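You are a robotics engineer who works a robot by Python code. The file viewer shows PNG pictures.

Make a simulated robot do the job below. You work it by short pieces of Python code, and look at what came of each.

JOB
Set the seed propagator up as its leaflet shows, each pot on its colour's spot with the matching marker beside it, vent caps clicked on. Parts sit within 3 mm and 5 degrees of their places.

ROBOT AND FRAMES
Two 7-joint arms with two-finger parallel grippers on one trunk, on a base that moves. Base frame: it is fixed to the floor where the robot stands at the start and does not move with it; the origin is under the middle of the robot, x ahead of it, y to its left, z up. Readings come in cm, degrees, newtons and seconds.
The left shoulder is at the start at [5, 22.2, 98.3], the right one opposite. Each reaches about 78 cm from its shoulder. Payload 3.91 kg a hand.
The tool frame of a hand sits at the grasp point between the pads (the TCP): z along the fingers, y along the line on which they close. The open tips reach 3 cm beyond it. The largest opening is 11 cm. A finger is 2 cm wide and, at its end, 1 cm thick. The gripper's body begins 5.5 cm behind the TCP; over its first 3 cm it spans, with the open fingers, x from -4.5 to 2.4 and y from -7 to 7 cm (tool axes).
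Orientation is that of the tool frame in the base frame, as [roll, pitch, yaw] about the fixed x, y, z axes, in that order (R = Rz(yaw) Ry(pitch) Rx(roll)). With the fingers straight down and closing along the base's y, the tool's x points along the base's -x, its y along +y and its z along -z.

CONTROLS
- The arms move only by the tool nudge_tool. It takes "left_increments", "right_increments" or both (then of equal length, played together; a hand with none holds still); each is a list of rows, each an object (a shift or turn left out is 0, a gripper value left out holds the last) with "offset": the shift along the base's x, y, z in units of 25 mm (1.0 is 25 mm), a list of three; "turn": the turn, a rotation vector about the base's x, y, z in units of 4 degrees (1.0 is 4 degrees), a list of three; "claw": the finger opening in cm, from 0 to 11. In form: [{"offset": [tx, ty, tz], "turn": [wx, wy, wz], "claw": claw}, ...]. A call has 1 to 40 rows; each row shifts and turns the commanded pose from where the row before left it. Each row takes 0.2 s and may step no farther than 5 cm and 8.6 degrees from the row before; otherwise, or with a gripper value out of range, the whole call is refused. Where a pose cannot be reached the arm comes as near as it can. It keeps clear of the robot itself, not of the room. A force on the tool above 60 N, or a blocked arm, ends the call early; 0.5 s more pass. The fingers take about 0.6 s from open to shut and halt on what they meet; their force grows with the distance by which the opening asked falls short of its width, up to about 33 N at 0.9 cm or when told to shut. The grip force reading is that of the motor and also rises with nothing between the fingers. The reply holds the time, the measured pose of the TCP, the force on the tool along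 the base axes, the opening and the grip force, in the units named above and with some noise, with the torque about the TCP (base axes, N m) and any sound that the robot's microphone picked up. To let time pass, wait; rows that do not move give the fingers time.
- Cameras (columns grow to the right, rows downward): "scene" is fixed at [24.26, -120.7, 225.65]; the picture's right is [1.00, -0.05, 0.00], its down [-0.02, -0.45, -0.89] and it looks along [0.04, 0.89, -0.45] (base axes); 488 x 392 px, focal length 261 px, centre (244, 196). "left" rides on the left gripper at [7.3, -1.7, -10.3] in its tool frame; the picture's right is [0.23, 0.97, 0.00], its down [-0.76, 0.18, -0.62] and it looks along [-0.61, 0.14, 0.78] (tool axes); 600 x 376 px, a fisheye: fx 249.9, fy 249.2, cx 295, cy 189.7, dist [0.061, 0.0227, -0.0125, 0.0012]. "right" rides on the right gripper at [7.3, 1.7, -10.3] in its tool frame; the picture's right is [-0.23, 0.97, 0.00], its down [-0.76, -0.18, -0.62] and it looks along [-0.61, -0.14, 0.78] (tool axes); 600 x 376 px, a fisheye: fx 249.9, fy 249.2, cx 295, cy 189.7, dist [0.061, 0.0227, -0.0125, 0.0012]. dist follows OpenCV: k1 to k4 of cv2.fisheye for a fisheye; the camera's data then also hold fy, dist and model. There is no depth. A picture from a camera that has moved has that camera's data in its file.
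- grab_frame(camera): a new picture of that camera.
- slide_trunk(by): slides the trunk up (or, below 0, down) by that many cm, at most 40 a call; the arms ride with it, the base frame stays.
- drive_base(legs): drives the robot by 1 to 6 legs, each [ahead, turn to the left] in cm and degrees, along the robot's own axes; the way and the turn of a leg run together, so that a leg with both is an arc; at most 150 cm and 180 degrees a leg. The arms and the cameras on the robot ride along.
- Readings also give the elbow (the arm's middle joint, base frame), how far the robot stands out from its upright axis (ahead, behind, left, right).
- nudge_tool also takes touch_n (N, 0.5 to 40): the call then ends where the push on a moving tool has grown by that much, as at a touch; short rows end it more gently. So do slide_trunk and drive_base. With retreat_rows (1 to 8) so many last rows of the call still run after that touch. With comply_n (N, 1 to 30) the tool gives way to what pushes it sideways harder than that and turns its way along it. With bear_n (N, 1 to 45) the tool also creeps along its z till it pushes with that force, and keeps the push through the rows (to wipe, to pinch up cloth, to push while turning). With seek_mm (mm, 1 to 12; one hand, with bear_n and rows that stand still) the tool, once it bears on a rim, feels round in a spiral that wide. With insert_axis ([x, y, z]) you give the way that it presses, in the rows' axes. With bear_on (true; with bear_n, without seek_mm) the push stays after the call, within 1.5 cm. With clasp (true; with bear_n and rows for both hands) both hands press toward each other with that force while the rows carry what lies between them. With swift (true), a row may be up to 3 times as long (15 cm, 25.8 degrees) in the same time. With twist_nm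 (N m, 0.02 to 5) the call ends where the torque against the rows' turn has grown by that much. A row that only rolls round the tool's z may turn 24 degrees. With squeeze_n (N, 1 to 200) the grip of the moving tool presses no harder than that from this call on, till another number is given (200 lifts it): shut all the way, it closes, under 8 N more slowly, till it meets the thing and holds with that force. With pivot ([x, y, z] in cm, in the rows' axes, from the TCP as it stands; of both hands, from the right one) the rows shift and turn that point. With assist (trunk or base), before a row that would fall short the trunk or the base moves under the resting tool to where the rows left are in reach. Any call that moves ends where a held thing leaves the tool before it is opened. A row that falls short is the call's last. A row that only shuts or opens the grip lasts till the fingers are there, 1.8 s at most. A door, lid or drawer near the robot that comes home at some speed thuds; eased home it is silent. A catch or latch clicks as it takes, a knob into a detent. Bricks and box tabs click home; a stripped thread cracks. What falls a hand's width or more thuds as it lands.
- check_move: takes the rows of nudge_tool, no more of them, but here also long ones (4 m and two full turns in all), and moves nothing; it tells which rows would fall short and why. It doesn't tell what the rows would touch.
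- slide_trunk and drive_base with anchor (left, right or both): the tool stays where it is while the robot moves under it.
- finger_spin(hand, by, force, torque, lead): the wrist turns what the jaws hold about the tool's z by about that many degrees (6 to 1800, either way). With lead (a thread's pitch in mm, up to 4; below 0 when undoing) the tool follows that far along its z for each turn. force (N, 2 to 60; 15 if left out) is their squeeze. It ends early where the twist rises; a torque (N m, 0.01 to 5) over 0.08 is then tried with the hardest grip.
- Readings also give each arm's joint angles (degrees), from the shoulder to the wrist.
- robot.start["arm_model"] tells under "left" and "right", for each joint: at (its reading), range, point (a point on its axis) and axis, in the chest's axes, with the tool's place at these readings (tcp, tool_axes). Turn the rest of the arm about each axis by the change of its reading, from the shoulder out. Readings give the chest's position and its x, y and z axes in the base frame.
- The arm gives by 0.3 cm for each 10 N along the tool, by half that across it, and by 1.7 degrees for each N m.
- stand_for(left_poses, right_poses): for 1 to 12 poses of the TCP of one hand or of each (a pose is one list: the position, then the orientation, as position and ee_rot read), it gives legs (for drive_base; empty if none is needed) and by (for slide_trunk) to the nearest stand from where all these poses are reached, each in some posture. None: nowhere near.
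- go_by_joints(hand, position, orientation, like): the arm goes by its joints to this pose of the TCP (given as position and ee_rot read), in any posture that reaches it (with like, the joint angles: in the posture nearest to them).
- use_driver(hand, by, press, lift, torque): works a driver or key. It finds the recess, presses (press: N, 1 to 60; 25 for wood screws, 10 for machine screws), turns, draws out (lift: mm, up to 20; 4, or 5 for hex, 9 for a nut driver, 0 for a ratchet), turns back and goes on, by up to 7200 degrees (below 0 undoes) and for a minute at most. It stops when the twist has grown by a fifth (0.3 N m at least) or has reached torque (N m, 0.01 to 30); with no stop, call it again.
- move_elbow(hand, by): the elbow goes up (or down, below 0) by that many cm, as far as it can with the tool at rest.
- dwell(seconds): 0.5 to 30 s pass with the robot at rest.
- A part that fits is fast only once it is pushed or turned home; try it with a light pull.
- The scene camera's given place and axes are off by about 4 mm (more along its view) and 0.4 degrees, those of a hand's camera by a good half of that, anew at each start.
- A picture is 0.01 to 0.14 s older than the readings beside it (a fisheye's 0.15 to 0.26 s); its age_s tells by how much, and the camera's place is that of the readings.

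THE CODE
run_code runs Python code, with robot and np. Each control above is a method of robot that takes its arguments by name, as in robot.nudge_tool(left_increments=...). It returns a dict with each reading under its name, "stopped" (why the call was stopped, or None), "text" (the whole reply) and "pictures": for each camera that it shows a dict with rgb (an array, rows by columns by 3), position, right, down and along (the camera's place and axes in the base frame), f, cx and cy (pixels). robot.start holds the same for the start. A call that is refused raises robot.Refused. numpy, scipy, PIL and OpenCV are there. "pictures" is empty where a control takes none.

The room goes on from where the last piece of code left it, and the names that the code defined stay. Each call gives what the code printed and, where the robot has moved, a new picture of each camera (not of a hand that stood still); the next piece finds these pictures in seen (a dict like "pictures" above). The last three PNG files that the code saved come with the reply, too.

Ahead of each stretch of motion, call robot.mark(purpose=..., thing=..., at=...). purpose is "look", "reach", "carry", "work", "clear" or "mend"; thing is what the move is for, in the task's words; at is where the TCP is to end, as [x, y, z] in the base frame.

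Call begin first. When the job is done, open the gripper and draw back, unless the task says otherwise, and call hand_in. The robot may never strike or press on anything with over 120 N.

Request:
begin()

```text
The code runs in /workdir/runs/start0.
time: 0.0
left_position: [35.84, 37.22, 108.4]
left_ee_rot: [-179.9, 0.1, -179.9]
left_contact_force: [-0.2, 0.0, -0.4]
left_ft_torque: [-0.02, -0.01, -0.01]
left_finger_gap: 11.0
left_finger_force: 0.1
left_joint angles: [-8.1, 130.2, 30.5, 87.9, 131.0, -106.5, 18.3]
left_elbow: [9.69, 44.29, 117.95]
right_position: [33.8, -4.88, 115.2]
right_ee_rot: [179.9, 0.0, 180.0]
right_contact_force: [0.8, 0.6, -0.3]
right_ft_torque: [0.06, -0.02, 0.0]
right_finger_gap: 11.01
right_finger_force: 0.0
right_joint angles: [140.0, 15.4, -88.0, 73.6, -44.5, 115.2, -110.1]
right_elbow: [24.0, -28.38, 120.86]
trunk travel left (down, up): [-22.5, 25.7]
robot x, y, heading: [0.07, 0.06, 0.1]
stands out: [40.4, 29.3, 51.3, 34.4]
chest position: [-0.03, 0.05, 98.28]
chest axes: [[1.0, 0.0, 0.0], [0.0, 1.0, 0.0], [0.0, 0.0, 1.0]]
at 0 s; pictures: scene, right, left
```

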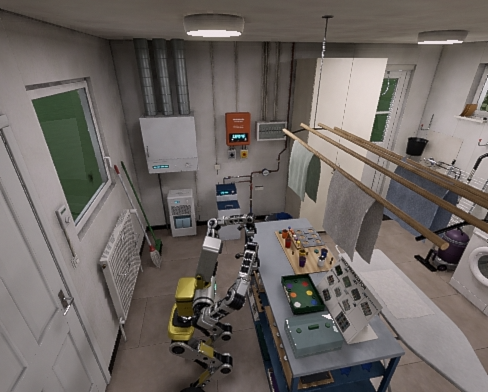

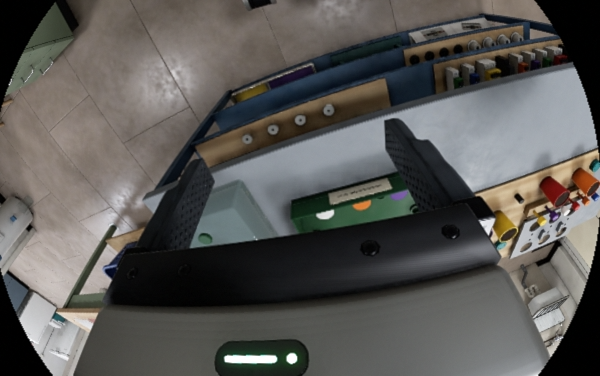

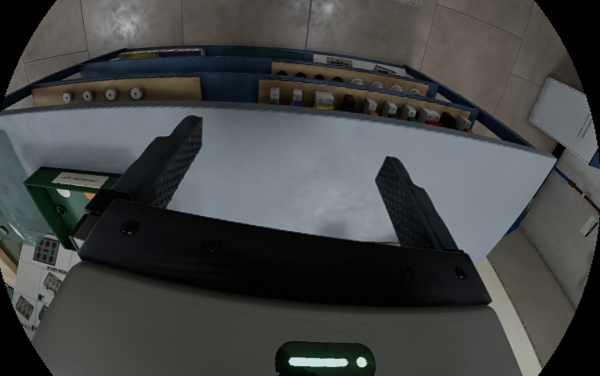

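```python
import numpy as np, cv2
from PIL import Image
print(robot.start.keys())
for k,v in robot.start['pictures'].items():
    print(k,{a:(b if a!='rgb' else b.shape) for a,b in v.items()})
print(robot.start['arm_model'])
s=robot.start['pictures']['scene']['rgb']
Image.fromarray(s[200:392,240:420]).resize((180*6,192*6),Image.LANCZOS).save('a.png')
r=robot.start['pictures']['right']['rgb']
Image.fromarray(r).resize((1500,940),Image.LANCZOS).save('b.png')
r=robot.start['pictures']['left']['rgb']
Image.fromarray(r).resize((1500,940),Image.LANCZOS).save('c.png')
```

```text
dict_keys(['stopped', 'text', 'time', 'left_position', 'left_ee_rot', 'left_contact_force', 'left_ft_torque', 'left_finger_gap', 'left_finger_force', 'left_joint angles', 'left_elbow', 'right_position', 'right_ee_rot', 'right_contact_force', 'right_ft_torque', 'right_finger_gap', 'right_finger_force', 'right_joint angles', 'right_elbow', 'trunk travel left (down, up)', 'robot x, y, heading', 'stands out', 'chest position', 'chest axes', 'pictures', 'arm_model'])
scene {'position': array([  24.26, -120.7 ,  225.65]), 'right': array([ 0.9988, -0.0484,  0.    ]), 'down': array([-0.0219, -0.451 , -0.8923]), 'along': array([ 0.0432,  0.8912, -0.4515]), 'f': 261.0, 'cx': 244.0, 'cy': 196.0, 'age_s': 0.03, 'rgb': (392, 488, 3)}
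right {'position': array([ 26.65,  -3.17, 125.49]), 'right': array([ 2.292e-01,  9.734e-01, -4.000e-04]), 'down': array([ 0.7609, -0.179 ,  0.6237]), 'along': array([ 0.607 , -0.1432, -0.7817]), 'f': 249.9, 'cx': 295.0, 'cy': 189.7, 'fy': 249.2, 'dist': array([ 0.061 ,  0.0227, -0.0125,  0.0012]), 'model': 'fisheye', 'age_s': 0.236, 'rgb': (376, 600, 3)}
left {'position': array([ 28.43,  35.4 , 118.54]), 'right': array([-0.23  ,  0.9732, -0.0011]), 'down': array([0.7603, 0.1804, 0.624 ]), 'along': array([ 0.6075,  0.1427, -0.7814]), 'f': 249.9, 'cx': 295.0, 'cy': 189.7, 'fy': 249.2, 'dist': array([ 0.061 ,  0.0227, -0.0125,  0.0012]), 'model': 'fisheye', 'age_s': 0.214, 'rgb': (376, 600, 3)}
{'left': {'at': [-8.09, 130.23, 30.47, 87.91, 131.02, -106.52, 18.26], 'range': [[-66.0, 170.0], [-23.0, 147.0], [-147.0, 147.0], [2.0, 144.0], [-164.0, 164.0], [-115.0, 115.0], [-172.0, 172.0]], 'point': [[5.0, 15.78, 0.0], [5.0, 22.22, 0.0], [5.81, 29.04, 5.71], [9.52, 44.29, 19.55], [18.03, 43.08, 23.44], [35.86, 37.22, 29.03], [35.86, 37.22, 23.53]], 'axis': [[0.0, -1.0, 0.0], [0.9901, 0.0, -0.1407], [-0.0909, -0.7635, -0.6394], [0.4094, 0.5567, -0.7228], [-0.9105, 0.2994, -0.2852], [-0.3122, -0.95, -0.0005], [-0.0009, -0.0002, 1.0]], 'slides': [False, False, False, False, False, False, False], 'tcp': [35.88, 37.22, 10.03], 'tool_axes': [[-1.0, -0.0012, -0.0009], [-0.0012, 1.0, 0.0002], [0.0009, 0.0002, -1.0]]}, 'right': {'at': [140.04, 15.39, -87.95, 73.58, -44.52, 115.16, -110.13], 'range': [[-66.0, 170.0], [-23.0, 147.0], [-147.0, 147.0], [2.0, 144.0], [-164.0, 164.0], [-115.0, 115.0], [-172.0, 172.0]], 'point': [[5.0, -15.78, 0.0], [5.0, -22.22, 0.0], [10.53, -24.59, 6.6], [23.71, -28.2, 22.45], [27.7, -21.42, 27.66], [33.81, -4.79, 36.0], [33.81, -4.79, 30.5]], 'axis': [[0.0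, -1.0, 0.0], [0.7665, 0.0, -0.6422], [0.6192, -0.2654, 0.739], [-0.7721, -0.0345, 0.6346], [0.3121, 0.8492, 0.4259], [-0.9386, 0.3449, 0.0002], [0.0001, 0.0008, -1.0]], 'slides': [False, False, False, False, False, False, False], 'tcp': [33.81, -4.78, 17.0], 'tool_axes': [[-1.0, 0.0007, -0.0001], [0.0007, 1.0, 0.0008], [0.0001, 0.0008, -1.0]]}}
at 0 s; pictures: a.png, b.png, c.png
```

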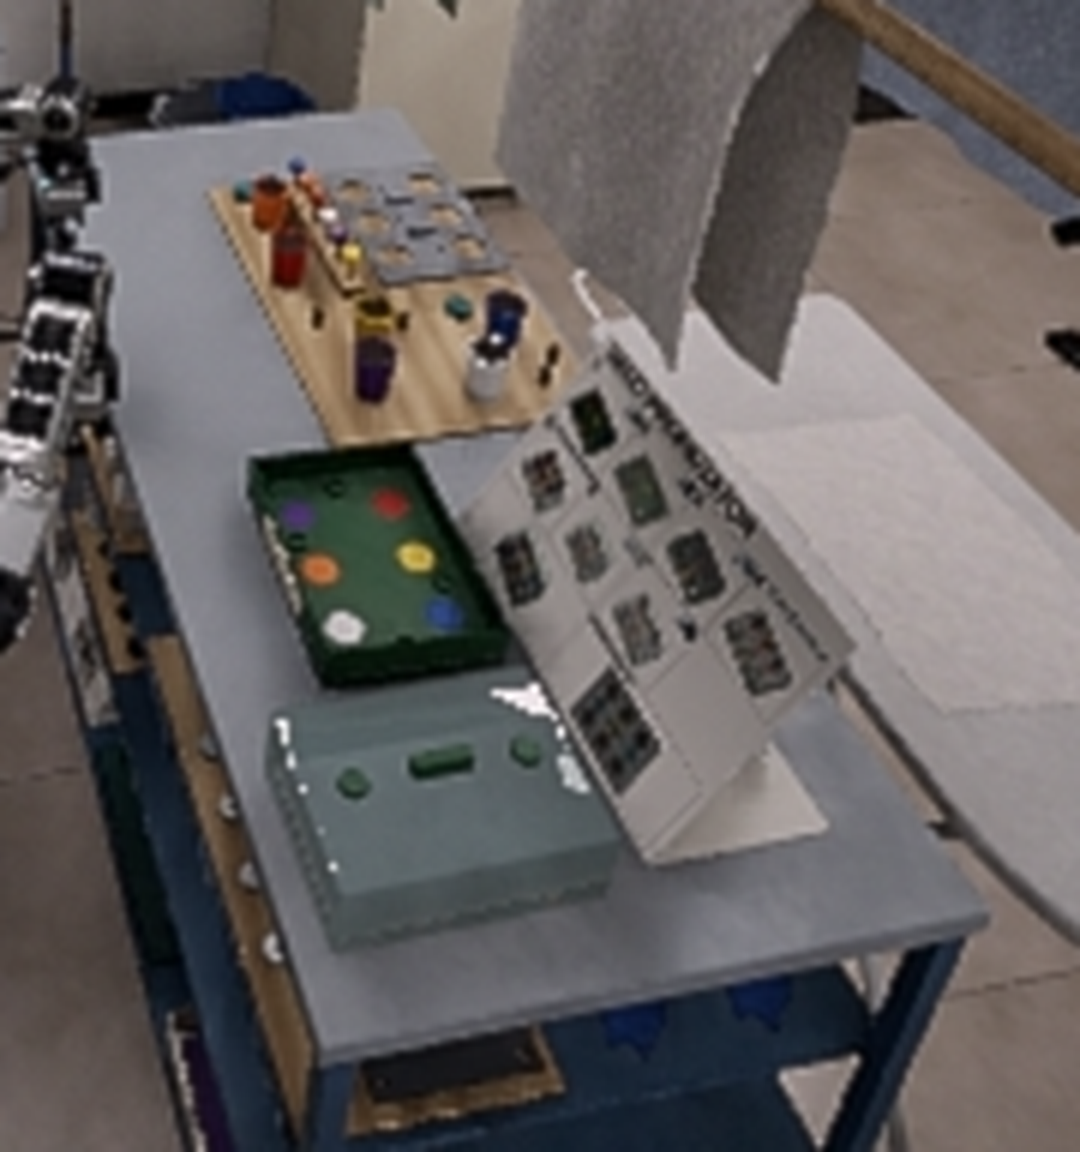

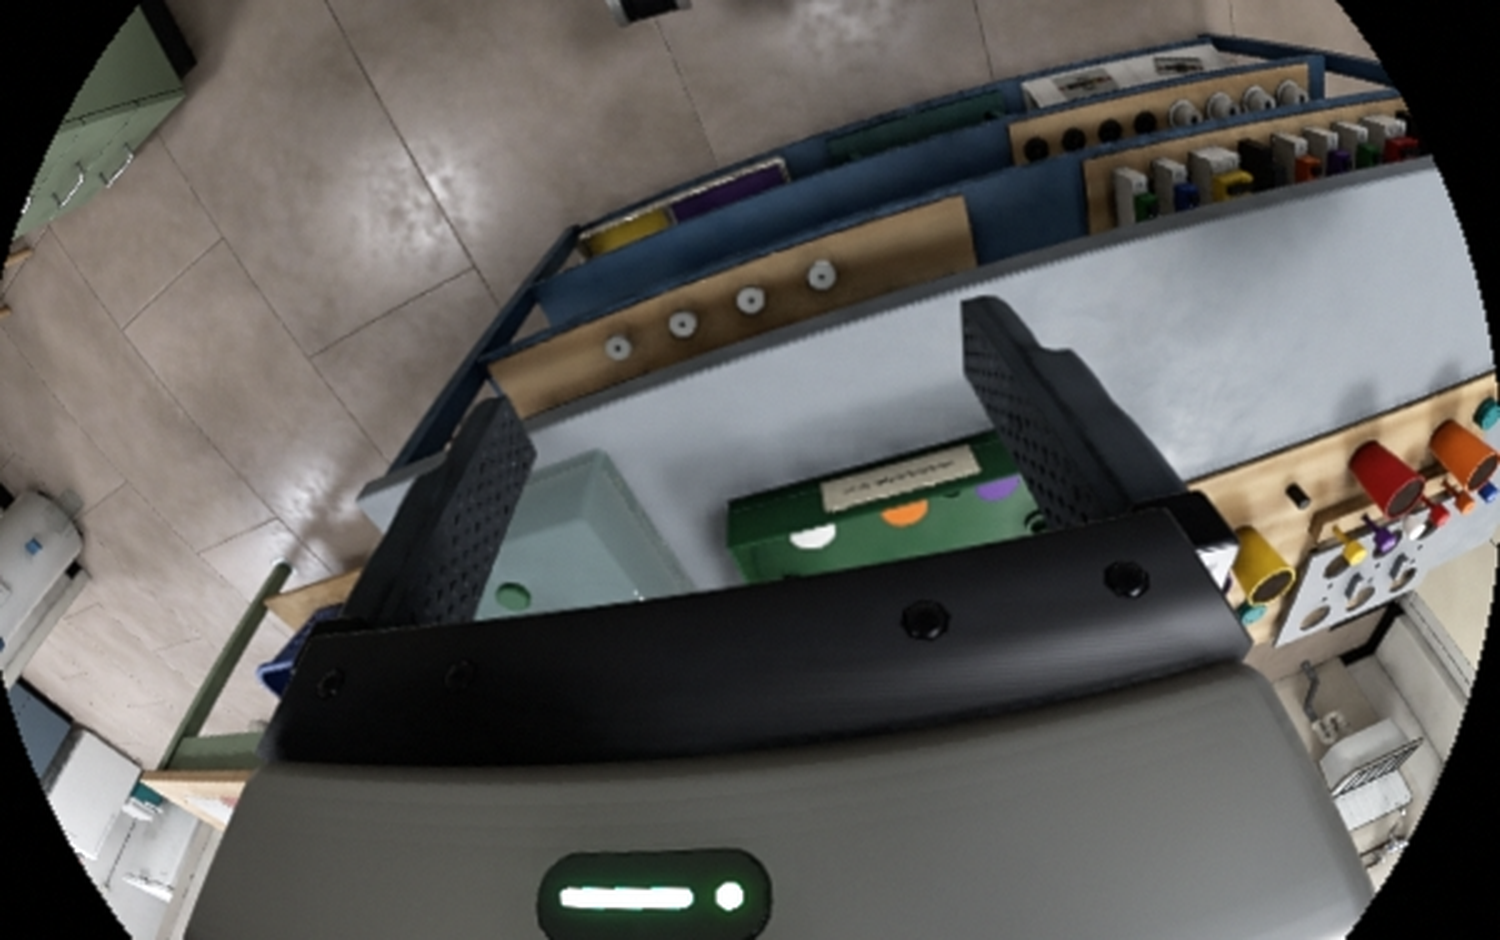

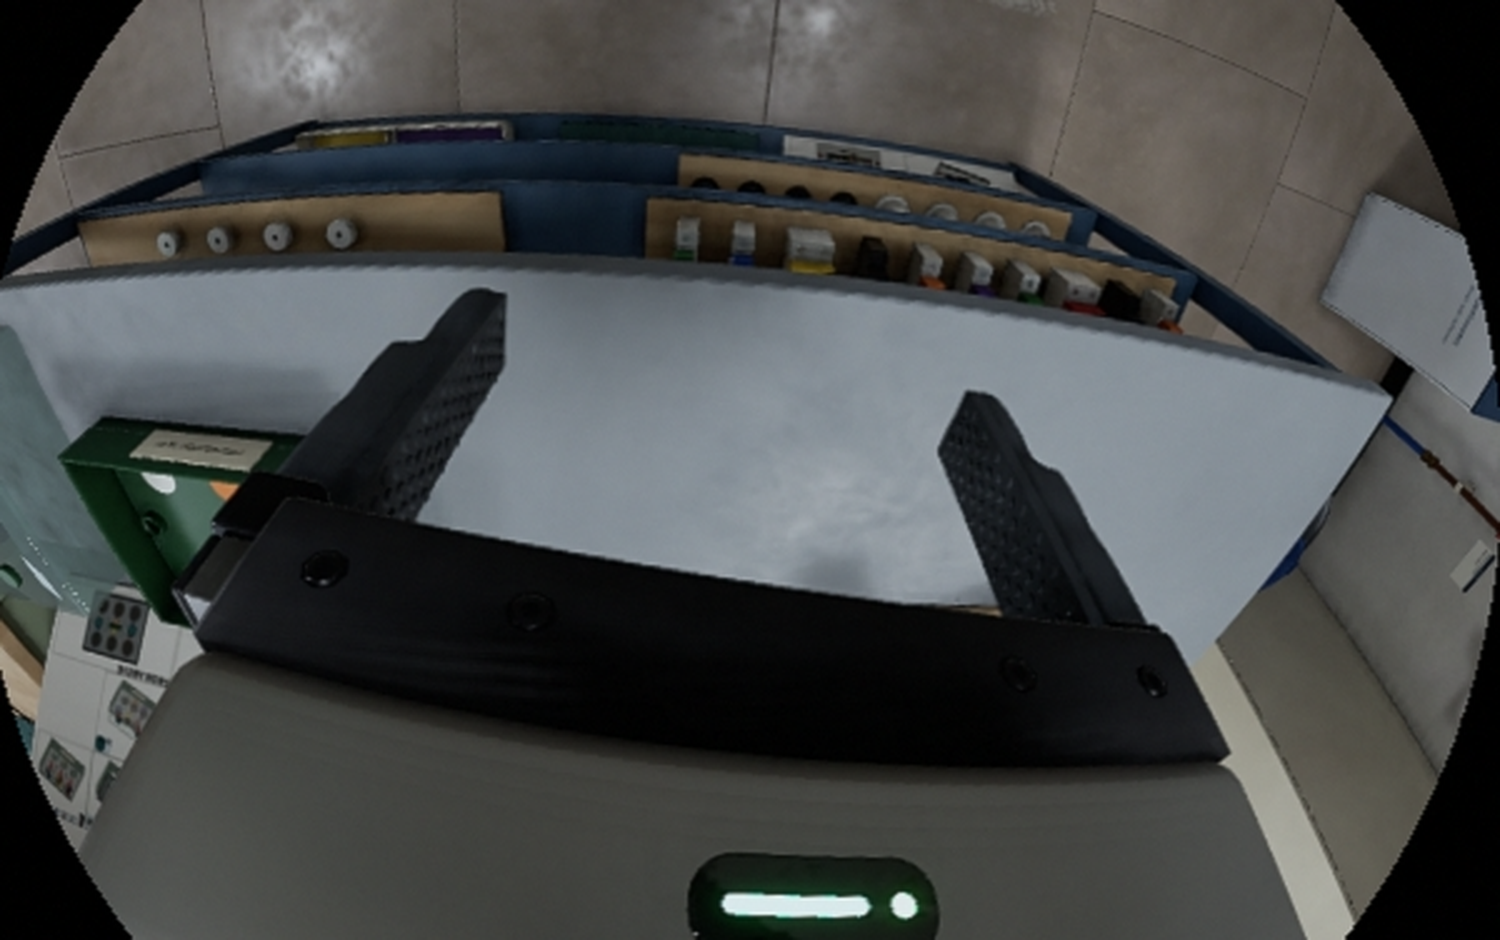

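```python
from scipy.spatial.transform import Rotation as Rot
def ray(c,u,v):
    if c.get('model')=='fisheye':
        x=(u-c['cx'])/c['f']; y=(v-c['cy'])/c['fy']; rd=np.hypot(x,y); th=rd; k=c['dist']
        for _ in range(20):
            f=th*(1+k[0]*th**2+k[1]*th**4+k[2]*th**6+k[3]*th**8)-rd
            df=1+3*k[0]*th**2+5*k[1]*th**4+7*k[2]*th**6+9*k[3]*th**8
            th-=f/df
        s=np.sin(th)/max(rd,1e-9)
        d=x*s*np.array(c['right'])+y*s*np.array(c['down'])+np.cos(th)*np.array(c['along'])
    else:
        d=(u-c['cx'])/c['f']*c['right']+(v-c['cy'])/c['f']*c['down']+c['along']
    return np.array(c['position'],float), d/np.linalg.norm(d)
def proj(c,P):
    P=np.asarray(P,float); D=P-c['position']
    x=D@c['right'];y=D@c['down'];z=D@c['along']
    if c.get('model')=='fisheye':
        r=np.hypot(x,y); th=np.arctan2(r,z); k=c['dist']
        rd=th*(1+k[0]*th**2+k[1]*th**4+k[2]*th**6+k[3]*th**8)
        r=np.maximum(r,1e-9)
        return np.stack([c['cx']+c['f']*rd*x/r,c['cy']+c['fy']*rd*y/r],-1)
    return np.stack([c['cx']+c['f']*x/z,c['cy']+c['f']*y/z],-1)
def onz(c,u,v,z):
    o,d=ray(c,u,v); return o+d*(z-o[2])/d[2]
def tri(obs):
    A=np.zeros((3,3));b=np.zeros(3);R=[]
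    for c,u,v in obs:
        o,d=ray(c,u,v); M=np.eye(3)-np.outer(d,d);A+=M;b+=M@o;R.append((o,M))
    P=np.linalg.solve(A,b)
    return P,[float(np.linalg.norm(M@(P-o))) for o,M in R]
def warp(c,O,U,V,w,h,interp=cv2.INTER_CUBIC):
    j,i=np.meshgrid(np.arange(w),np.arange(h))
    P=np.array(O)+j[...,None]*np.array(U)+i[...,None]*np.array(V)
    uv=proj(c,P).astype(np.float32)
    return cv2.remap(c['rgb'],uv[...,0],uv[...,1],interp)
def ortho(c,z,x0,x1,y0,y1,s=20,grid=5,gain=1.0):
    # up = +x, left = +y
    im=warp(c,[x1,y1,z],[0,-1/s,0],[-1/s,0,0],int((y1-y0)*s),int((x1-x0)*s))
    im=np.clip(im.astype(float)*gain,0,255).astype(np.uint8).copy()
    if grid:
        for x in np.arange(np.ceil(x0/grid)*grid,x1,grid):
            r=int(round((x1-x)*s)); cv2.line(im,(0,r),(12,r),(255,255,0),1); cv2.putText(im,'%g'%x,(14,r+4),0,0.45,(255,255,0),1)
            for y in np.arange(np.ceil(y0/grid)*grid,y1,grid):
                cv2.circle(im,(int(round((y1-y)*s)),r),1,(0,255,255),-1)
        for y in np.arange(np.ceil(y0/grid)*grid,y1,grid):
            r=int(round((y1-y)*s)); cv2.line(im,(r,0),(r,12),(255,255,0),1); cv2.putText(im,'%g'%y,(r-8,26),0,0.45,(255,255,0),1)
    return im
def save(im,n): Image.fromarray(im).save(n)
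S0=robot.start['pictures']['scene'];R0=robot.start['pictures']['right'];L0=robot.start['pictures']['left']
def up(p,k=2.5): return ((p[0]+.5)/k-.5,(p[1]+.5)/k-.5)
def ups(p): return ((p[0]+.5)/6-.5+240,(p[1]+.5)/6-.5+200)
print('tray corner',tri([(R0,*up((727,503))),(L0,*up((103,418))),(S0,*ups((325,688)))]))
print('tray top corner',tri([(R0,*up((729,545))),(L0,*up((62,460))),(S0,*ups((318,657)))]))
print('table corner L',tri([(L0,*up((1390,398))),(S0,*ups((80,142)))]))
print('table corner R',tri([(R0,*up((360,497))),(S0,*ups((318,1055)))]))
print('white spot',tri([(R0,*up((813,533))),(L0,*up((155,478))),(S0,*ups((344,628)))]))
print('red pot',tri([(R0,*up((1405,495))),(S0,*ups((289,232)))]))
print('orange pot',tri([(R0,*up((1483,468))),(S0,*ups((268,186)))]))
print('yellow pot',tri([(R0,*up((1272,583))),(S0,*ups((374,305)))]))
print('lid knob',tri([(R0,*up((513,596))),(S0,*ups((353,782)))]))
```

```text
tray corner (array([ 59.85321755, -11.4825726 ,  86.78206161]), [0.5463054666559461, 0.37349763424853843, 0.8330765214060489])
tray top corner (array([ 59.39711982, -11.30481203,  91.98086296]), [0.3357925881551995, 0.3445637876615054, 0.16441803314521233])
table corner L (array([ 40.20581311, 115.05669034,  73.06779926]), [5.046847748795246, 5.046847748795254])
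table corner R (array([ 52.25082865, -45.53448074,  85.63057443]), [0.1595611210857574, 0.15956112108575327])
white spot (array([63.33432936, -5.189293  , 88.38236286]), [0.3865064858317259, 0.15394173438656192, 0.5368081669897312])
red pot (array([70.32353491, 57.33156553, 93.14607751]), [1.2862939864478045, 1.2862939864477976])
orange pot (array([69.70833839, 70.44133349, 92.8156649 ]), [0.6235179209307075, 0.623517920930692])
yellow pot (array([77.96200959, 40.87470748, 93.56748007]), [0.854385330112615, 0.8543853301126059])
lid knob (array([ 58.1411967 , -28.16250387,  95.60254851]), [0.5172412699292211, 0.5172412699292135])
at 0 s; pictures: none, as the robot has not moved
```

```python
def avg(cam,n=6):
    fr=[robot.grab_frame(camera=cam)['pictures'][cam] for _ in range(n)]
    c=dict(fr[-1]); c['rgb']=np.clip(np.mean([f['rgb'].astype(float) for f in fr],0)+.5,0,255).astype(np.uint8)
    return c
S0=avg('scene',10)
save(ortho(S0,86.5,35,125,-60,110,s=8,grid=10),'a.png')
Image.fromarray(S0['rgb'][235:350,310:390]).resize((80*10,115*10),Image.BICUBIC).save('b.png')
Image.fromarray(S0['rgb'][150:392,140:420]).resize((280*4,242*4),Image.BICUBIC).save('c.png')
```

```text
at 0 s; pictures: a.png, b.png, c.png
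```

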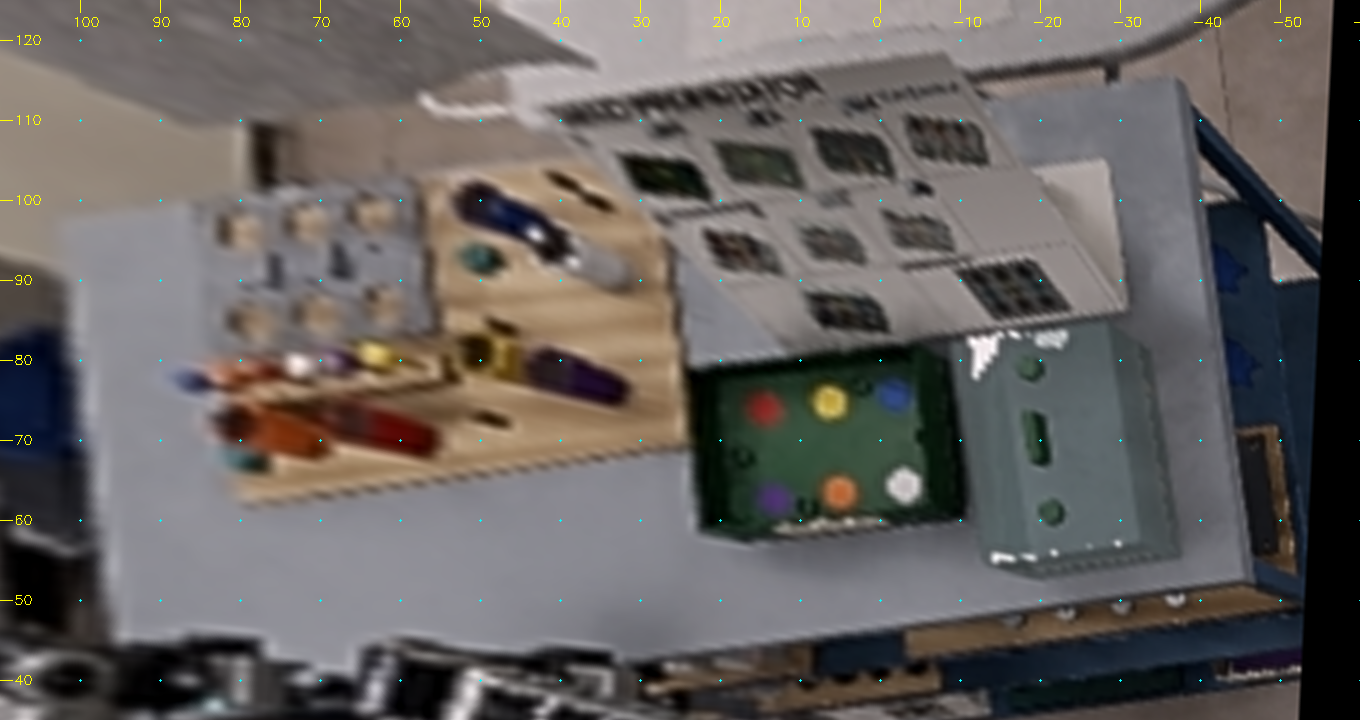

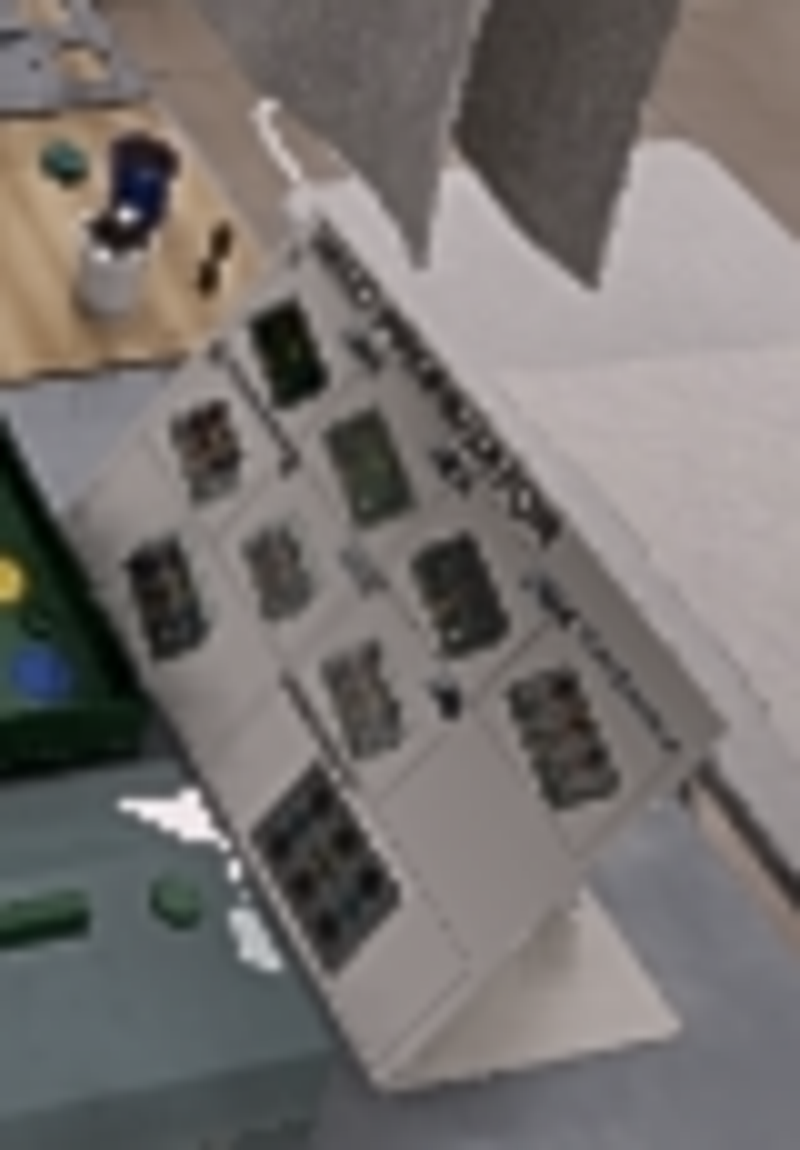

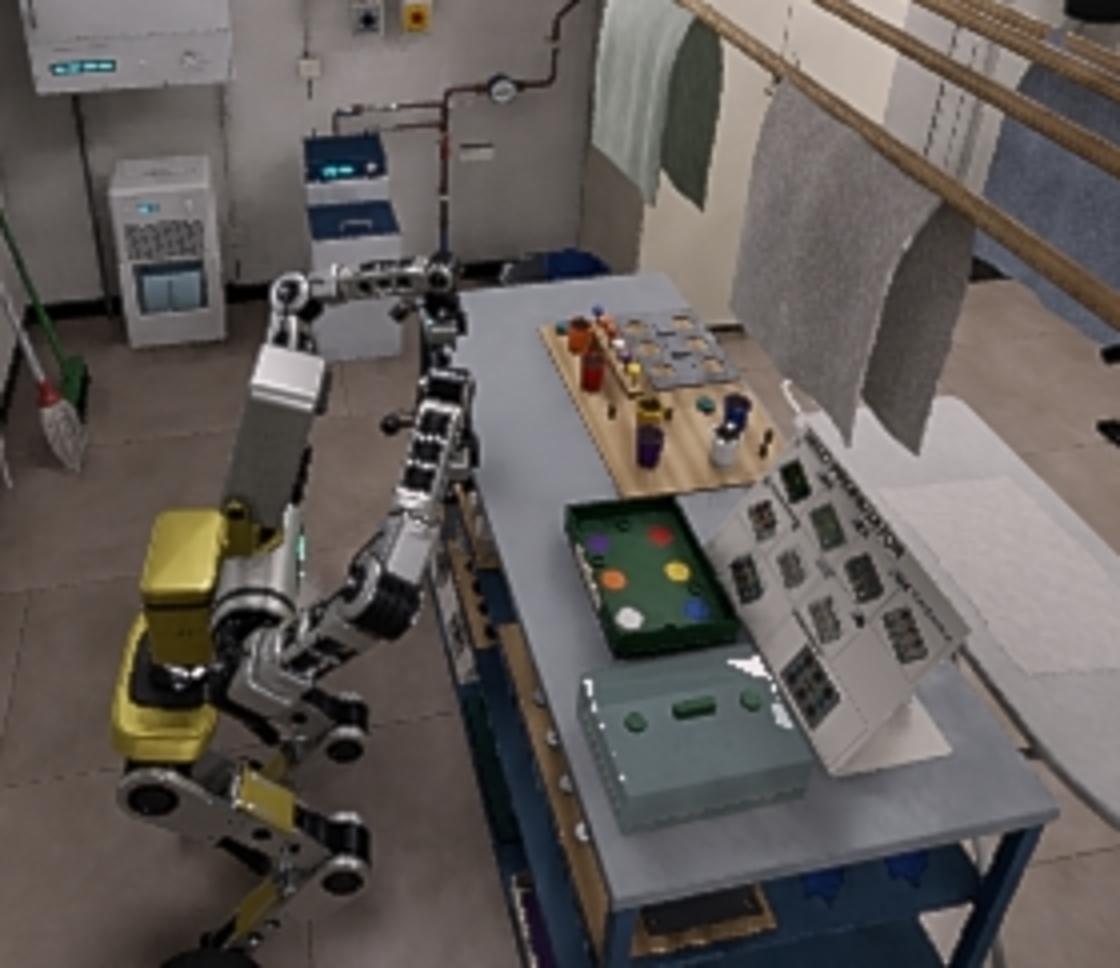

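```python
def sf(**k):
    try:
        r=robot.stand_for(**k); print(r['text'])
        return r
    except Exception as e: print('ERR',e)
for p in ([70,4,92],[77,10,92],[80,42,92],[91,33,92],[97,45,92],[100,35,92],[92,70,92]):
    print(p); sf(left_poses=[p+[180,0,186]])
print('tilt')
for p in ([91,33,92],[97,45,92],[100,35,92],[92,70,92]):
    print(p); sf(left_poses=[p+[180,45,186]]); sf(left_poses=[p+[180,-45,186]])
print(Rot.from_euler('xyz',[180,45,186],degrees=True).as_matrix())
```

```text
[70, 4, 92]
legs: [[0.0, -26.6], [16.77, 0.0], [0.0, 11.6]]
by: 0.0
[77, 10, 92]
legs: [[15.0, 0.0], [0.0, -30.0]]
by: 10.0
[80, 42, 92]
legs: [[0.0, 76.0], [30.92, 0.0], [0.0, -136.0]]
by: 10.0
[91, 33, 92]
legs: None
by: None
[97, 45, 92]
legs: None
by: None
[100, 35, 92]
legs: None
by: None
[92, 70, 92]
legs: None
by: None
tilt
[91, 33, 92]
legs: [[15.0, 0.0], [0.0, -30.0]]
by: 0.0
legs: None
by: None
[97, 45, 92]
legs: [[0.0, 76.0], [30.92, 0.0], [0.0, -136.0]]
by: 0.0
legs: None
by: None
[100, 35, 92]
legs: None
by: None
legs: None
by: None
[92, 70, 92]
legs: [[0.0, 82.9], [60.47, 0.0], [0.0, -142.9]]
by: 0.0
legs: None
by: None
[[-7.03233176e-01 -1.04528463e-01  7.03233176e-01]
 [-7.39127852e-02  9.94521895e-01  7.39127852e-02]
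 [-7.07106781e-01  8.32667268e-17 -7.07106781e-01]]
at 0 s; pictures: scene
```

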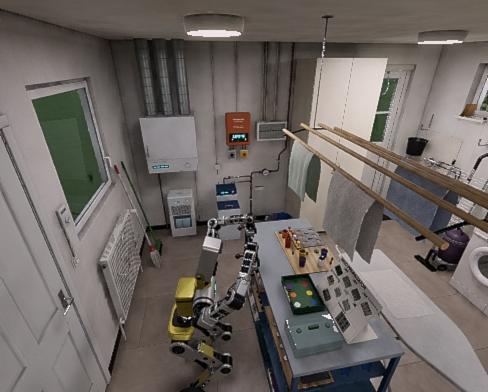

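```python
def stand_of(legs,x=0,y=0,h=0):
    for d,t in legs:
        if abs(t)<1e-6: x+=d*np.cos(np.radians(h)); y+=d*np.sin(np.radians(h))
        else:
            r=d/np.radians(t); x+=r*(np.sin(np.radians(h+t))-np.sin(np.radians(h))); y+=-r*(np.cos(np.radians(h+t))-np.cos(np.radians(h)))
        h+=t
    return x,y,h
# table edge from hand cams
E=[onz(L0,*up(p),86) for p in [(20,283),(300,258),(700,272),(1000,308),(1385,385)]]+[onz(R0,*up(p),86) for p in [(540,420),(800,312),(1200,207),(1420,160)]]
print(np.round(E,1))
print('wheel',onz(R0,*up((650,15)),5),onz(R0,*up((650,15)),12))
import time
nT=np.array([np.cos(np.radians(6.3)),np.sin(np.radians(6.3))])
t0=time.time()
for y in (0,20,33,45,60,70):
  for dd in (36,40,44,48):
    x=47.3-0.11*y+dd
    r=robot.stand_for(left_poses=[[x,y,92,180,0,186]])
    if r['legs'] is None: print(y,dd,None); break
    s=stand_of(r['legs']); print(y,dd,np.round(s,1),'dist',round(float((np.array([47.3,0])-s[:2])@nT),1),r['by'])
print(time.time()-t0)
```

```text
[[ 48.  -17.4  86. ]
 [ 43.6  12.   86. ]
 [ 40.5  36.1  86. ]
 [ 38.1  53.3  86. ]
 [ 32.5  90.3  86. ]
 [ 48.5 -24.1  86. ]
 [ 44.4  -3.   86. ]
 [ 41.2  26.8  86. ]
 [ 38.3  50.2  86. ]]
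wheel [ 18.14147373 -16.76812811   5.        ] [ 18.63578599 -15.97812979  12.        ]
0 36 [ 15.   0. -60.] dist 32.1 10.0
0 40 [ 15.   -7.5 -60. ] dist 32.9 10.0
0 44 [ 15.   -7.5 -60. ] dist 32.9 10.0
0 48 [ 75. -75.   0.] dist -19.3 10.0
20 36 [ 15.   0. -60.] dist 32.1 10.0
20 40 [ 15.   0. -60.] dist 32.1 10.0
20 44 [ 15.   0. -60.] dist 32.1 10.0
20 48 None
33 36 [ 15.   0. -30.] dist 32.1 10.0
33 40 [ 15.   0. -30.] dist 32.1 10.0
33 44 None
45 36 [  7.5  30.  -60. ] dist 36.3 10.0
45 40 [  7.5  30.  -60. ] dist 36.3 10.0
45 44 None
60 36 [  7.5  45.  -60. ] dist 34.6 10.0
60 40 [  7.5  45.  -60. ] dist 34.6 10.0
60 44 [  7.5  52.5 -60. ] dist 33.8 10.0
60 48 None
70 36 [  7.5  52.5 -60. ] dist 33.8 10.0
70 40 [  7.5  60.  -60. ] dist 33.0 10.0
70 44 [  7.5  60.  -60. ] dist 33.0 10.0
70 48 None
10.395591020584106
at 0 s; pictures: scene
```

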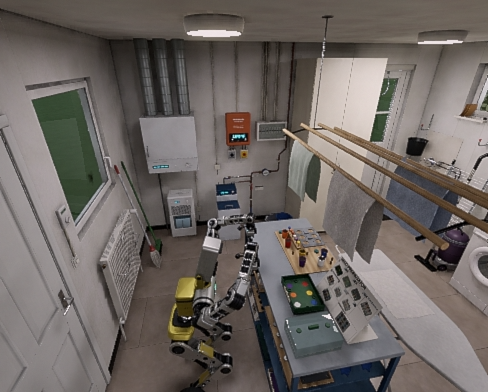

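```python
def ony(c,u,v,y):
    o,d=ray(c,u,v); return o+d*(y-o[1])/d[1]
def cc(p): return (p[0]/4+140,p[1]/4+150)
for nm,p,ys in [('knee far',(345,740),(10,15,20)),('knee near',(343,872),(-10,-15,-20)),('hip near',(152,797),(-10,-15,-20)),('wheel top',(205,950),(-17,-22)),('back',(115,740),(0,-10))]:
    print(nm,[np.round(ony(S0,*cc(p),y),1) for y in ys])
AM=robot.start['arm_model']
def rod(a,t):
    a=np.array(a,float);a/=np.linalg.norm(a);K=np.array([[0,-a[2],a[1]],[a[2],0,-a[0]],[-a[1],a[0],0]])
    return np.eye(3)+np.sin(t)*K+(1-np.cos(t))*K@K
def fk(hand,q,full=False):
    m=AM[hand];R=np.eye(3);t=np.zeros(3);pts=[];axs=[]
    for i in range(7):
        p=np.array(m['point'][i]);a=np.array(m['axis'][i])
        pts.append(R@p+t);axs.append(R@a)
        Ri=rod(a,np.radians(q[i]-m['at'][i])); t=t+R@(p-Ri@p); R=R@Ri
    P=R@np.array(m['tcp'])+t; Rt=R@np.array(m['tool_axes']).T
    return (P,Rt,np.array(pts),np.array(axs)) if full else (P,Rt)
for h in('left','right'):
    P,R,pts,axs=fk(h,[0,0,0,0,0,0,0],True); print(h,np.round(P,1),np.round(R,2),np.round(pts,1),np.round(axs,2))
Image.fromarray(S0['rgb'][260:392,150:270]).resize((120*8,132*8),Image.BICUBIC).save('a.png')
```

```text
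knee far [array([17. , 10. , 40.5]), array([16.7, 15. , 33.5]), array([16.4, 20. , 26.4])]
knee near [array([ 16.6, -10. ,  33. ]), array([ 17. , -15. ,  41.7]), array([ 17.3, -20. ,  50.4])]
hip near [array([-14.3, -10. ,  56.6]), array([-12.5, -15. ,  64.2]), array([-10.8, -20. ,  71.8])]
wheel top [array([ -7.5, -17. ,  24.4]), array([ -6. , -22. ,  34.1])]
back [array([-22.3,   0. ,  57.4]), array([-18.4, -10. ,  71.4])]
left [  5.   22.2 -77.6] [[-1.  0. -0.]
 [ 0.  1.  0.]
 [ 0.  0. -1.]] [[  5.   15.8   0. ]
 [  5.   22.2   0. ]
 [  5.   22.2  -8.9]
 [  7.   22.2 -29.8]
 [  5.   22.2 -39. ]
 [  5.   22.2 -58.6]
 [  5.   22.2 -64.1]] [[ 0. -1.  0.]
 [ 1.  0.  0.]
 [-0.  0.  1.]
 [-0. -1. -0.]
 [-0. -0.  1.]
 [-0. -1. -0.]
 [ 0. -0.  1.]]
right [  5.  -22.2 -77.6] [[-1. -0.  0.]
 [-0.  1.  0.]
 [-0.  0. -1.]] [[  5.  -15.8   0. ]
 [  5.  -22.2   0. ]
 [  5.  -22.2  -8.9]
 [  7.  -22.2 -29.8]
 [  5.  -22.2 -39. ]
 [  5.  -22.2 -58.6]
 [  5.  -22.2 -64.1]] [[ 0. -1.  0.]
 [-1.  0. -0.]
 [ 0. -0. -1.]
 [ 0. -1. -0.]
 [ 0.  0. -1.]
 [ 0. -1. -0.]
 [ 0.  0. -1.]]
at 0 s; pictures: a.png
```

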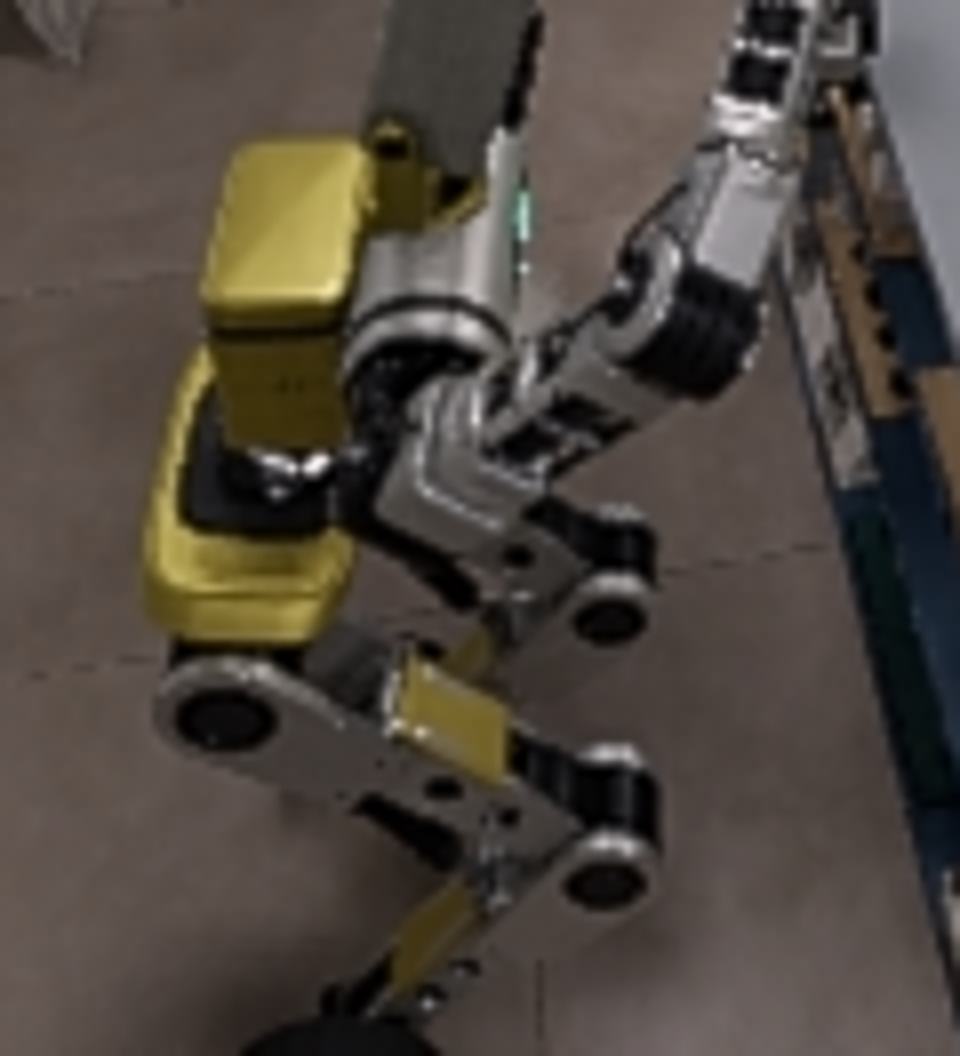

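```python
TA=np.radians(7.5); nT=np.array([np.cos(TA),np.sin(TA),0]); tT=np.array([-np.sin(TA),np.cos(TA),0]); OT=np.array([45.,0,0]); Z=np.array([0,0,1.])
def W(d,a,z): return OT+d*nT+a*tT+z*Z
def T(P): P=np.array(P,float); return np.array([(P-OT)@nT,(P-OT)@tT,P[2]])
for nm,a,b in [('knob',(822,275),(342,233)),('shelf board corner',(966,197),(499,193)),('board2 corner',(1086,160),(647,200)),('shelf2 board',(1009,124),(680,155)),('low box',(782,160),(510,122)),('low corner',(575,228),(312,122))]:
    P,e=tri([(R0,*up(a)),(L0,*up(b))]); print(nm,np.round(T(P),1),np.round(e,2))
def toolR(az,tilt,roll=0):
    # fingers lean 'tilt' from straight down toward azimuth az (base frame); camera on the far/upper side
    a=np.radians(az);t=np.radians(tilt);h=np.array([np.cos(a),np.sin(a),0])
    z=np.sin(t)*h-np.cos(t)*Z; x=np.cos(t)*h+np.sin(t)*Z
    R=np.stack([x,np.cross(z,x),z],1)
    return R@rod([0,0,1],np.radians(roll))
def eul(R): return [float(v) for v in Rot.from_matrix(R).as_euler('xyz',degrees=True)]
def Rof(e): return Rot.from_euler('xyz',e,degrees=True).as_matrix()
from scipy.optimize import least_squares
def ik(hand,P,R,chest,q0,w=0.002):
    cp,cR=chest; Pl=cR.T@(np.array(P)-cp); Rl=cR.T@R
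    lo=np.array(AM[hand]['range'])[:,0]+2; hi=np.array(AM[hand]['range'])[:,1]-2
    q0=np.clip(q0,lo+.1,hi-.1)
    def f(q):
        p,r=fk(hand,q); return np.r_[p-Pl,30*Rot.from_matrix(r@Rl.T).as_rotvec(),w*(q-q0)]
    s=least_squares(f,q0,bounds=(lo,hi))
    p,r,pts,_=fk(hand,s.x,True)
    return s.x,float(np.linalg.norm(s.fun[:6])),cR@pts[3]+cp
def chest_at(d,a,z,h=-82.5): return (W(d,a,z),rod(Z,np.radians(h)))
C=chest_at(-30,-10.8,110)
q,e,el=ik('left',W(19,-14,110),toolR(7.5,85),C,np.array([0,130,60,90,-49,20,0.]));print(np.round(q),e,T(el))
for p,tilt in [((23,1,93),0),((33,-10,93),20),((58,28,91),35),((55,38,93),35),((32,66,93),30),((39,75,95),45),((53.7,63.5,91),45)]:
  for a in (30,40):
    C=chest_at(-30,a,108)
    az=7.5+np.degrees(np.arctan2(p[1]-(a-5),p[0]+7.8))
    q,e,el=ik('left',W(*p),toolR(az,tilt),C,np.array([0,110,80,40,-80,60,0.]));print(p,a,np.round(q),round(e,2),np.round(T(el)))
```

```text
knob [ 6.4 -0.7 62. ] [0.04 0.04]
shelf board corner [ 2.8 16.3 61.3] [0.22 0.22]
board2 corner [ 2.7 30.4 61.1] [0.08 0.08]
shelf2 board [ 2.7 31.3 36.5] [0.04 0.04]
low box [ 3.6 -0.7  7.1] [0.22 0.22]
low corner [  2.3 -43.8   2.1] [0.11 0.11]
[ 143.  145.  -51.  142. -139.  105.   16.] 13.755424809477551 [10.57597271 -0.75905538 91.92917946]
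(23, 1, 93) 30 [-39.  75.  58. 104. -98. 110.  53.] 0.0 [ 21.  28. 102.]
(23, 1, 93) 40 [-40. 100.  39.  85. -83.  90.  43.] 0.0 [ 21.  30. 112.]
(33, -10, 93) 30 [ -38.   92.   42.   80. -102.   79.   42.] 0.0 [ 22.  22. 109.]
(33, -10, 93) 40 [-63. 116.  48.  52. -80.  66.  28.] 0.0 [ 18.  22. 113.]
(58, 28, 91) 30 [ -50.   63.   91.   49. -140.   71.   20.] 0.0 [ 20.  34. 101.]
(58, 28, 91) 40 [ -41.   70.   76.   47. -136.   70.   20.] 0.0 [ 21.  40. 101.]
(55, 38, 93) 30 [  92.  102.  -20.    4. -162.   63.    1.] 4.8 [ 21.  31. 110.]
(55, 38, 93) 40 [ -48.   57.   94.   63. -145.   81.   22.] 0.0 [18. 46. 98.]
(32, 66, 93) 30 [ 116.  145.  -35.   54. -162.   97.   11.] 6.36 [10. 47. 99.]
(32, 66, 93) 40 [ 131.  145.  -44.   82. -162.  113.   13.] 6.52 [10. 54. 94.]
(39, 75, 95) 30 [ 109.  145.  -34.   36. -162.   65.    8.] 1.76 [ 10.  48. 102.]
(39, 75, 95) 40 [ 121.  145.  -41.   61. -162.   82.   11.] 4.62 [10. 56. 97.]
(53.7, 63.5, 91) 30 [ 103.  124.  -30.    8. -162.   45.    2.] 0.47 [ 17.  41. 106.]
(53.7, 63.5, 91) 40 [ 110.  140.  -79.   52. -137.   58.   27.] 0.0 [ 13.  55. 101.]
at 0 s; pictures: none, as the robot has not moved
```

```python
ST=dict(robot.start)
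def upd(r):
    global ST
    for k,v in r.items():
        if k not in('pictures',): ST[k]=v
    return r
def brief(r):
    print('t',r.get('time'),'stop',r.get('stopped'),'| T',np.round(T(r['left_position']),2),'rot',r['left_ee_rot'],'F',r['left_contact_force'],'gap',r['left_finger_gap'],r['left_finger_force'],'| q',r['left_joint angles'],'elb',np.round(T(r['left_elbow'])))
robot.mark(purpose='look',thing='leaflet',at=[35.8,37.2,120.4])
r=upd(robot.slide_trunk(by=12)); print(r['text'])
robot.mark(purpose='look',thing='leaflet',at=[54,-52,120.4])
r=upd(robot.drive_base(legs=[[26.4,-89.5]])); print(r['text'])
```

```text
time: 2.0
left_position: [35.96, 37.21, 120.27]
left_ee_rot: [-179.9, 0.0, -179.9]
left_contact_force: [-0.3, -0.3, 0.2]
left_ft_torque: [-0.01, 0.03, 0.01]
left_finger_gap: 11.0
left_finger_force: 0.0
left_joint angles: [-8.1, 130.2, 30.4, 88.0, 131.0, -106.5, 18.3]
left_elbow: [9.65, 44.46, 129.78]
right_position: [33.84, -4.76, 127.3]
right_ee_rot: [179.9, 0.0, 179.9]
right_contact_force: [0.0, 0.0, -0.3]
right_ft_torque: [0.03, -0.02, -0.04]
right_finger_gap: 11.01
right_finger_force: 0.0
right_joint angles: [139.9, 15.4, -87.8, 73.6, -44.7, 115.3, -110.0]
right_elbow: [23.78, -28.23, 132.69]
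trunk travel left (down, up): [-34.5, 13.7]
robot x, y, heading: [0.07, 0.06, 0.1]
stands out: [40.4, 29.3, 51.3, 34.4]
chest position: [-0.02, 0.11, 110.19]
chest axes: [[1.0, 0.0, -0.0001], [0.0, 1.0, 0.0], [0.0001, 0.0, 1.0]]
time: 6.3
left_position: [54.83, -51.72, 120.32]
left_ee_rot: [180.0, 0.0, 91.1]
left_contact_force: [0.0, -0.1, 0.8]
left_ft_torque: [-0.02, -0.02, -0.03]
left_finger_gap: 11.0
left_finger_force: 0.0
left_joint angles: [-8.1, 130.3, 30.4, 87.9, 131.0, -106.5, 18.2]
left_elbow: [61.14, -25.07, 129.78]
right_position: [12.66, -50.43, 127.41]
right_ee_rot: [-179.9, 0.0, 91.0]
right_contact_force: [0.3, -0.3, 0.1]
right_ft_torque: [0.02, 0.0, -0.01]
right_finger_gap: 11.01
right_finger_force: 0.0
right_joint angles: [139.9, 15.4, -87.7, 73.6, -44.7, 115.3, -110.1]
right_elbow: [-10.62, -40.69, 132.71]
trunk travel left (down, up): [-34.5, 13.8]
robot x, y, heading: [16.96, -16.24, -89.0]
stands out: [40.4, 29.3, 51.3, 34.4]
chest position: [16.93, -16.58, 110.38]
chest axes: [[0.0185, -0.9998, 0.0002], [0.9998, 0.0185, -0.0001], [0.0001, 0.0002, 1.0]]
cut short: leg 1
at 6 s; pictures: scene, right, left
```

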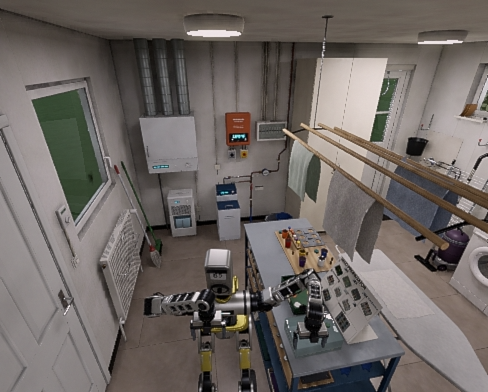

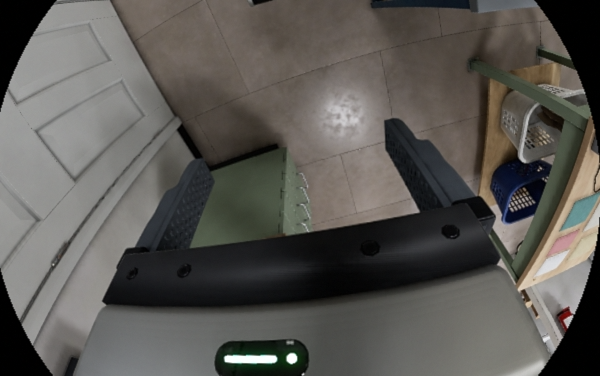

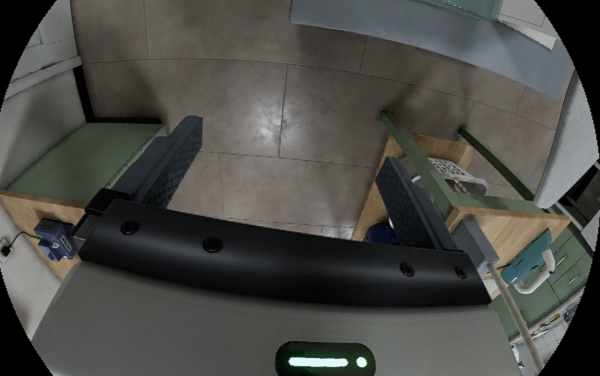

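```python
print(r['stopped'])
g=robot.grab_frame(camera='scene'); print([k for k in g.keys()]); 
Image.fromarray(g['pictures']['scene']['rgb'][240:392,140:340]).resize((200*6,152*6),Image.BICUBIC).save('a.png')
from scipy.spatial.transform import Slerp
def HR(az=0,tilt=0,roll=0):
    # az in table frame (0 = into the table); camera on the near/under side; roll about the vertical-like tool axis
    return toolR(az+7.5,tilt,180+roll)
def cur(h='left'): return np.array(ST[h+'_position'],float),Rof(ST[h+'_ee_rot'])
def path_rows(vias,start=None,v=3.8,w=6.5,acc=0.34,blend=4.0,h='left'):
    # vias: (P,R,claw); corner-rounded polyline, eased speed
    P0,R0_=start if start is not None else cur(h)
    Ps=[np.array(P0,float)];Rs=[R0_];Cs=[None]
    for p in vias:
        Ps.append(np.array(p[0],float)); Rs.append(p[1] if len(p)>1 and p[1] is not None else Rs[-1]); Cs.append(p[2] if len(p)>2 else None)
    L=[max(np.linalg.norm(Ps[i+1]-Ps[i])/v,np.degrees(np.linalg.norm(Rot.from_matrix(Rs[i+1]@Rs[i].T).as_rotvec()))/w,1e-3) for i in range(len(Ps)-1)]
    s=np.r_[0,np.cumsum(L)]; S=s[-1]; Ps=np.array(Ps); sl=Slerp(s,Rot.from_matrix(np.array(Rs)))
    ta=1/acc
    if S>=ta: Tt=S+ta; vm=1
    else: ta=np.sqrt(S/acc); Tt=2*ta; vm=acc*ta
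    n=max(1,int(np.ceil(Tt-0.3))); ts=np.arange(1,n+1)*Tt/n
    u=np.where(ts<ta,.5*acc*ts**2,np.where(ts>Tt-ta,S-.5*acc*(Tt-ts)**2,.5*acc*ta**2+vm*(ts-ta))); u[-1]=S
    def pos(x):
        for i in range(1,len(s)-1):
            b=min(blend/v,L[i-1]/2,L[i]/2)
            if abs(x-s[i])<b:
                t=(x-s[i]+b)/(2*b); A=Ps[i]+(Ps[i-1]-Ps[i])*b/L[i-1]; B=Ps[i]+(Ps[i+1]-Ps[i])*b/L[i]
                return (1-t)**2*A+2*t*(1-t)*Ps[i]+t*t*B
        return np.array([np.interp(x,s,Ps[:,k]) for k in range(3)])
    rows=[];pp=Ps[0];rp=Rs[0];lastc=None
    for x in u:
        p=pos(x);rr=sl(min(max(x,0),S)).as_matrix()
        row={'offset':[float(a) for a in (p-pp)/2.5],'turn':[float(a) for a in np.degrees(Rot.from_matrix(rr@rp.T).as_rotvec())/4]}
        i=min(int(np.searchsorted(s,x-1e-9)),len(s)-1)
        cs=[c for c in Cs[:i+1] if c is not None]
        if cs and cs[-1]!=lastc: row['claw']=float(cs[-1]); lastc=cs[-1]
        rows.append(row);pp=p;rp=rr
    return rows
def go(vias,check=True,kw={},**k):
    rows=path_rows(vias,**k)
    r=upd(robot.nudge_tool(left_increments=rows,**kw)); brief(r)
    extra=[l for l in r['text'].split('\n') if not any(l.startswith(a) for a in ('time','left_','right_','trunk','robot x','stands','chest'))]
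    if extra: print(extra)
    return r
def chk(vias,**k):
    rows=path_rows(vias,**k); r=robot.check_move(left_increments=rows); print(len(rows),r['text']); return r
CAM=np.array([7.3,-1.7,-10.3])
Rl=HR(0,60); Pl=W(17,-14,113)-Rl@CAM
print(T(Pl),eul(Rl))
chk([(Pl,Rl)])
```

```text
None
['stopped', 'text', 'taken', 'pictures']
[ 29.57006166 -12.3        114.17198545] [-180.0, 59.999999999999986, -172.5]
20 left hand would fall short: row 16, 17, 18, 19 (row 16: joint 2, 6 at its end (1 is at the shoulder); short by 3.0 cm and 6.0 degrees; another posture of the arm reaches the last pose; with assist the robot looks for a place from which the rows are in reach)
at 6 s; pictures: scene, a.png
```

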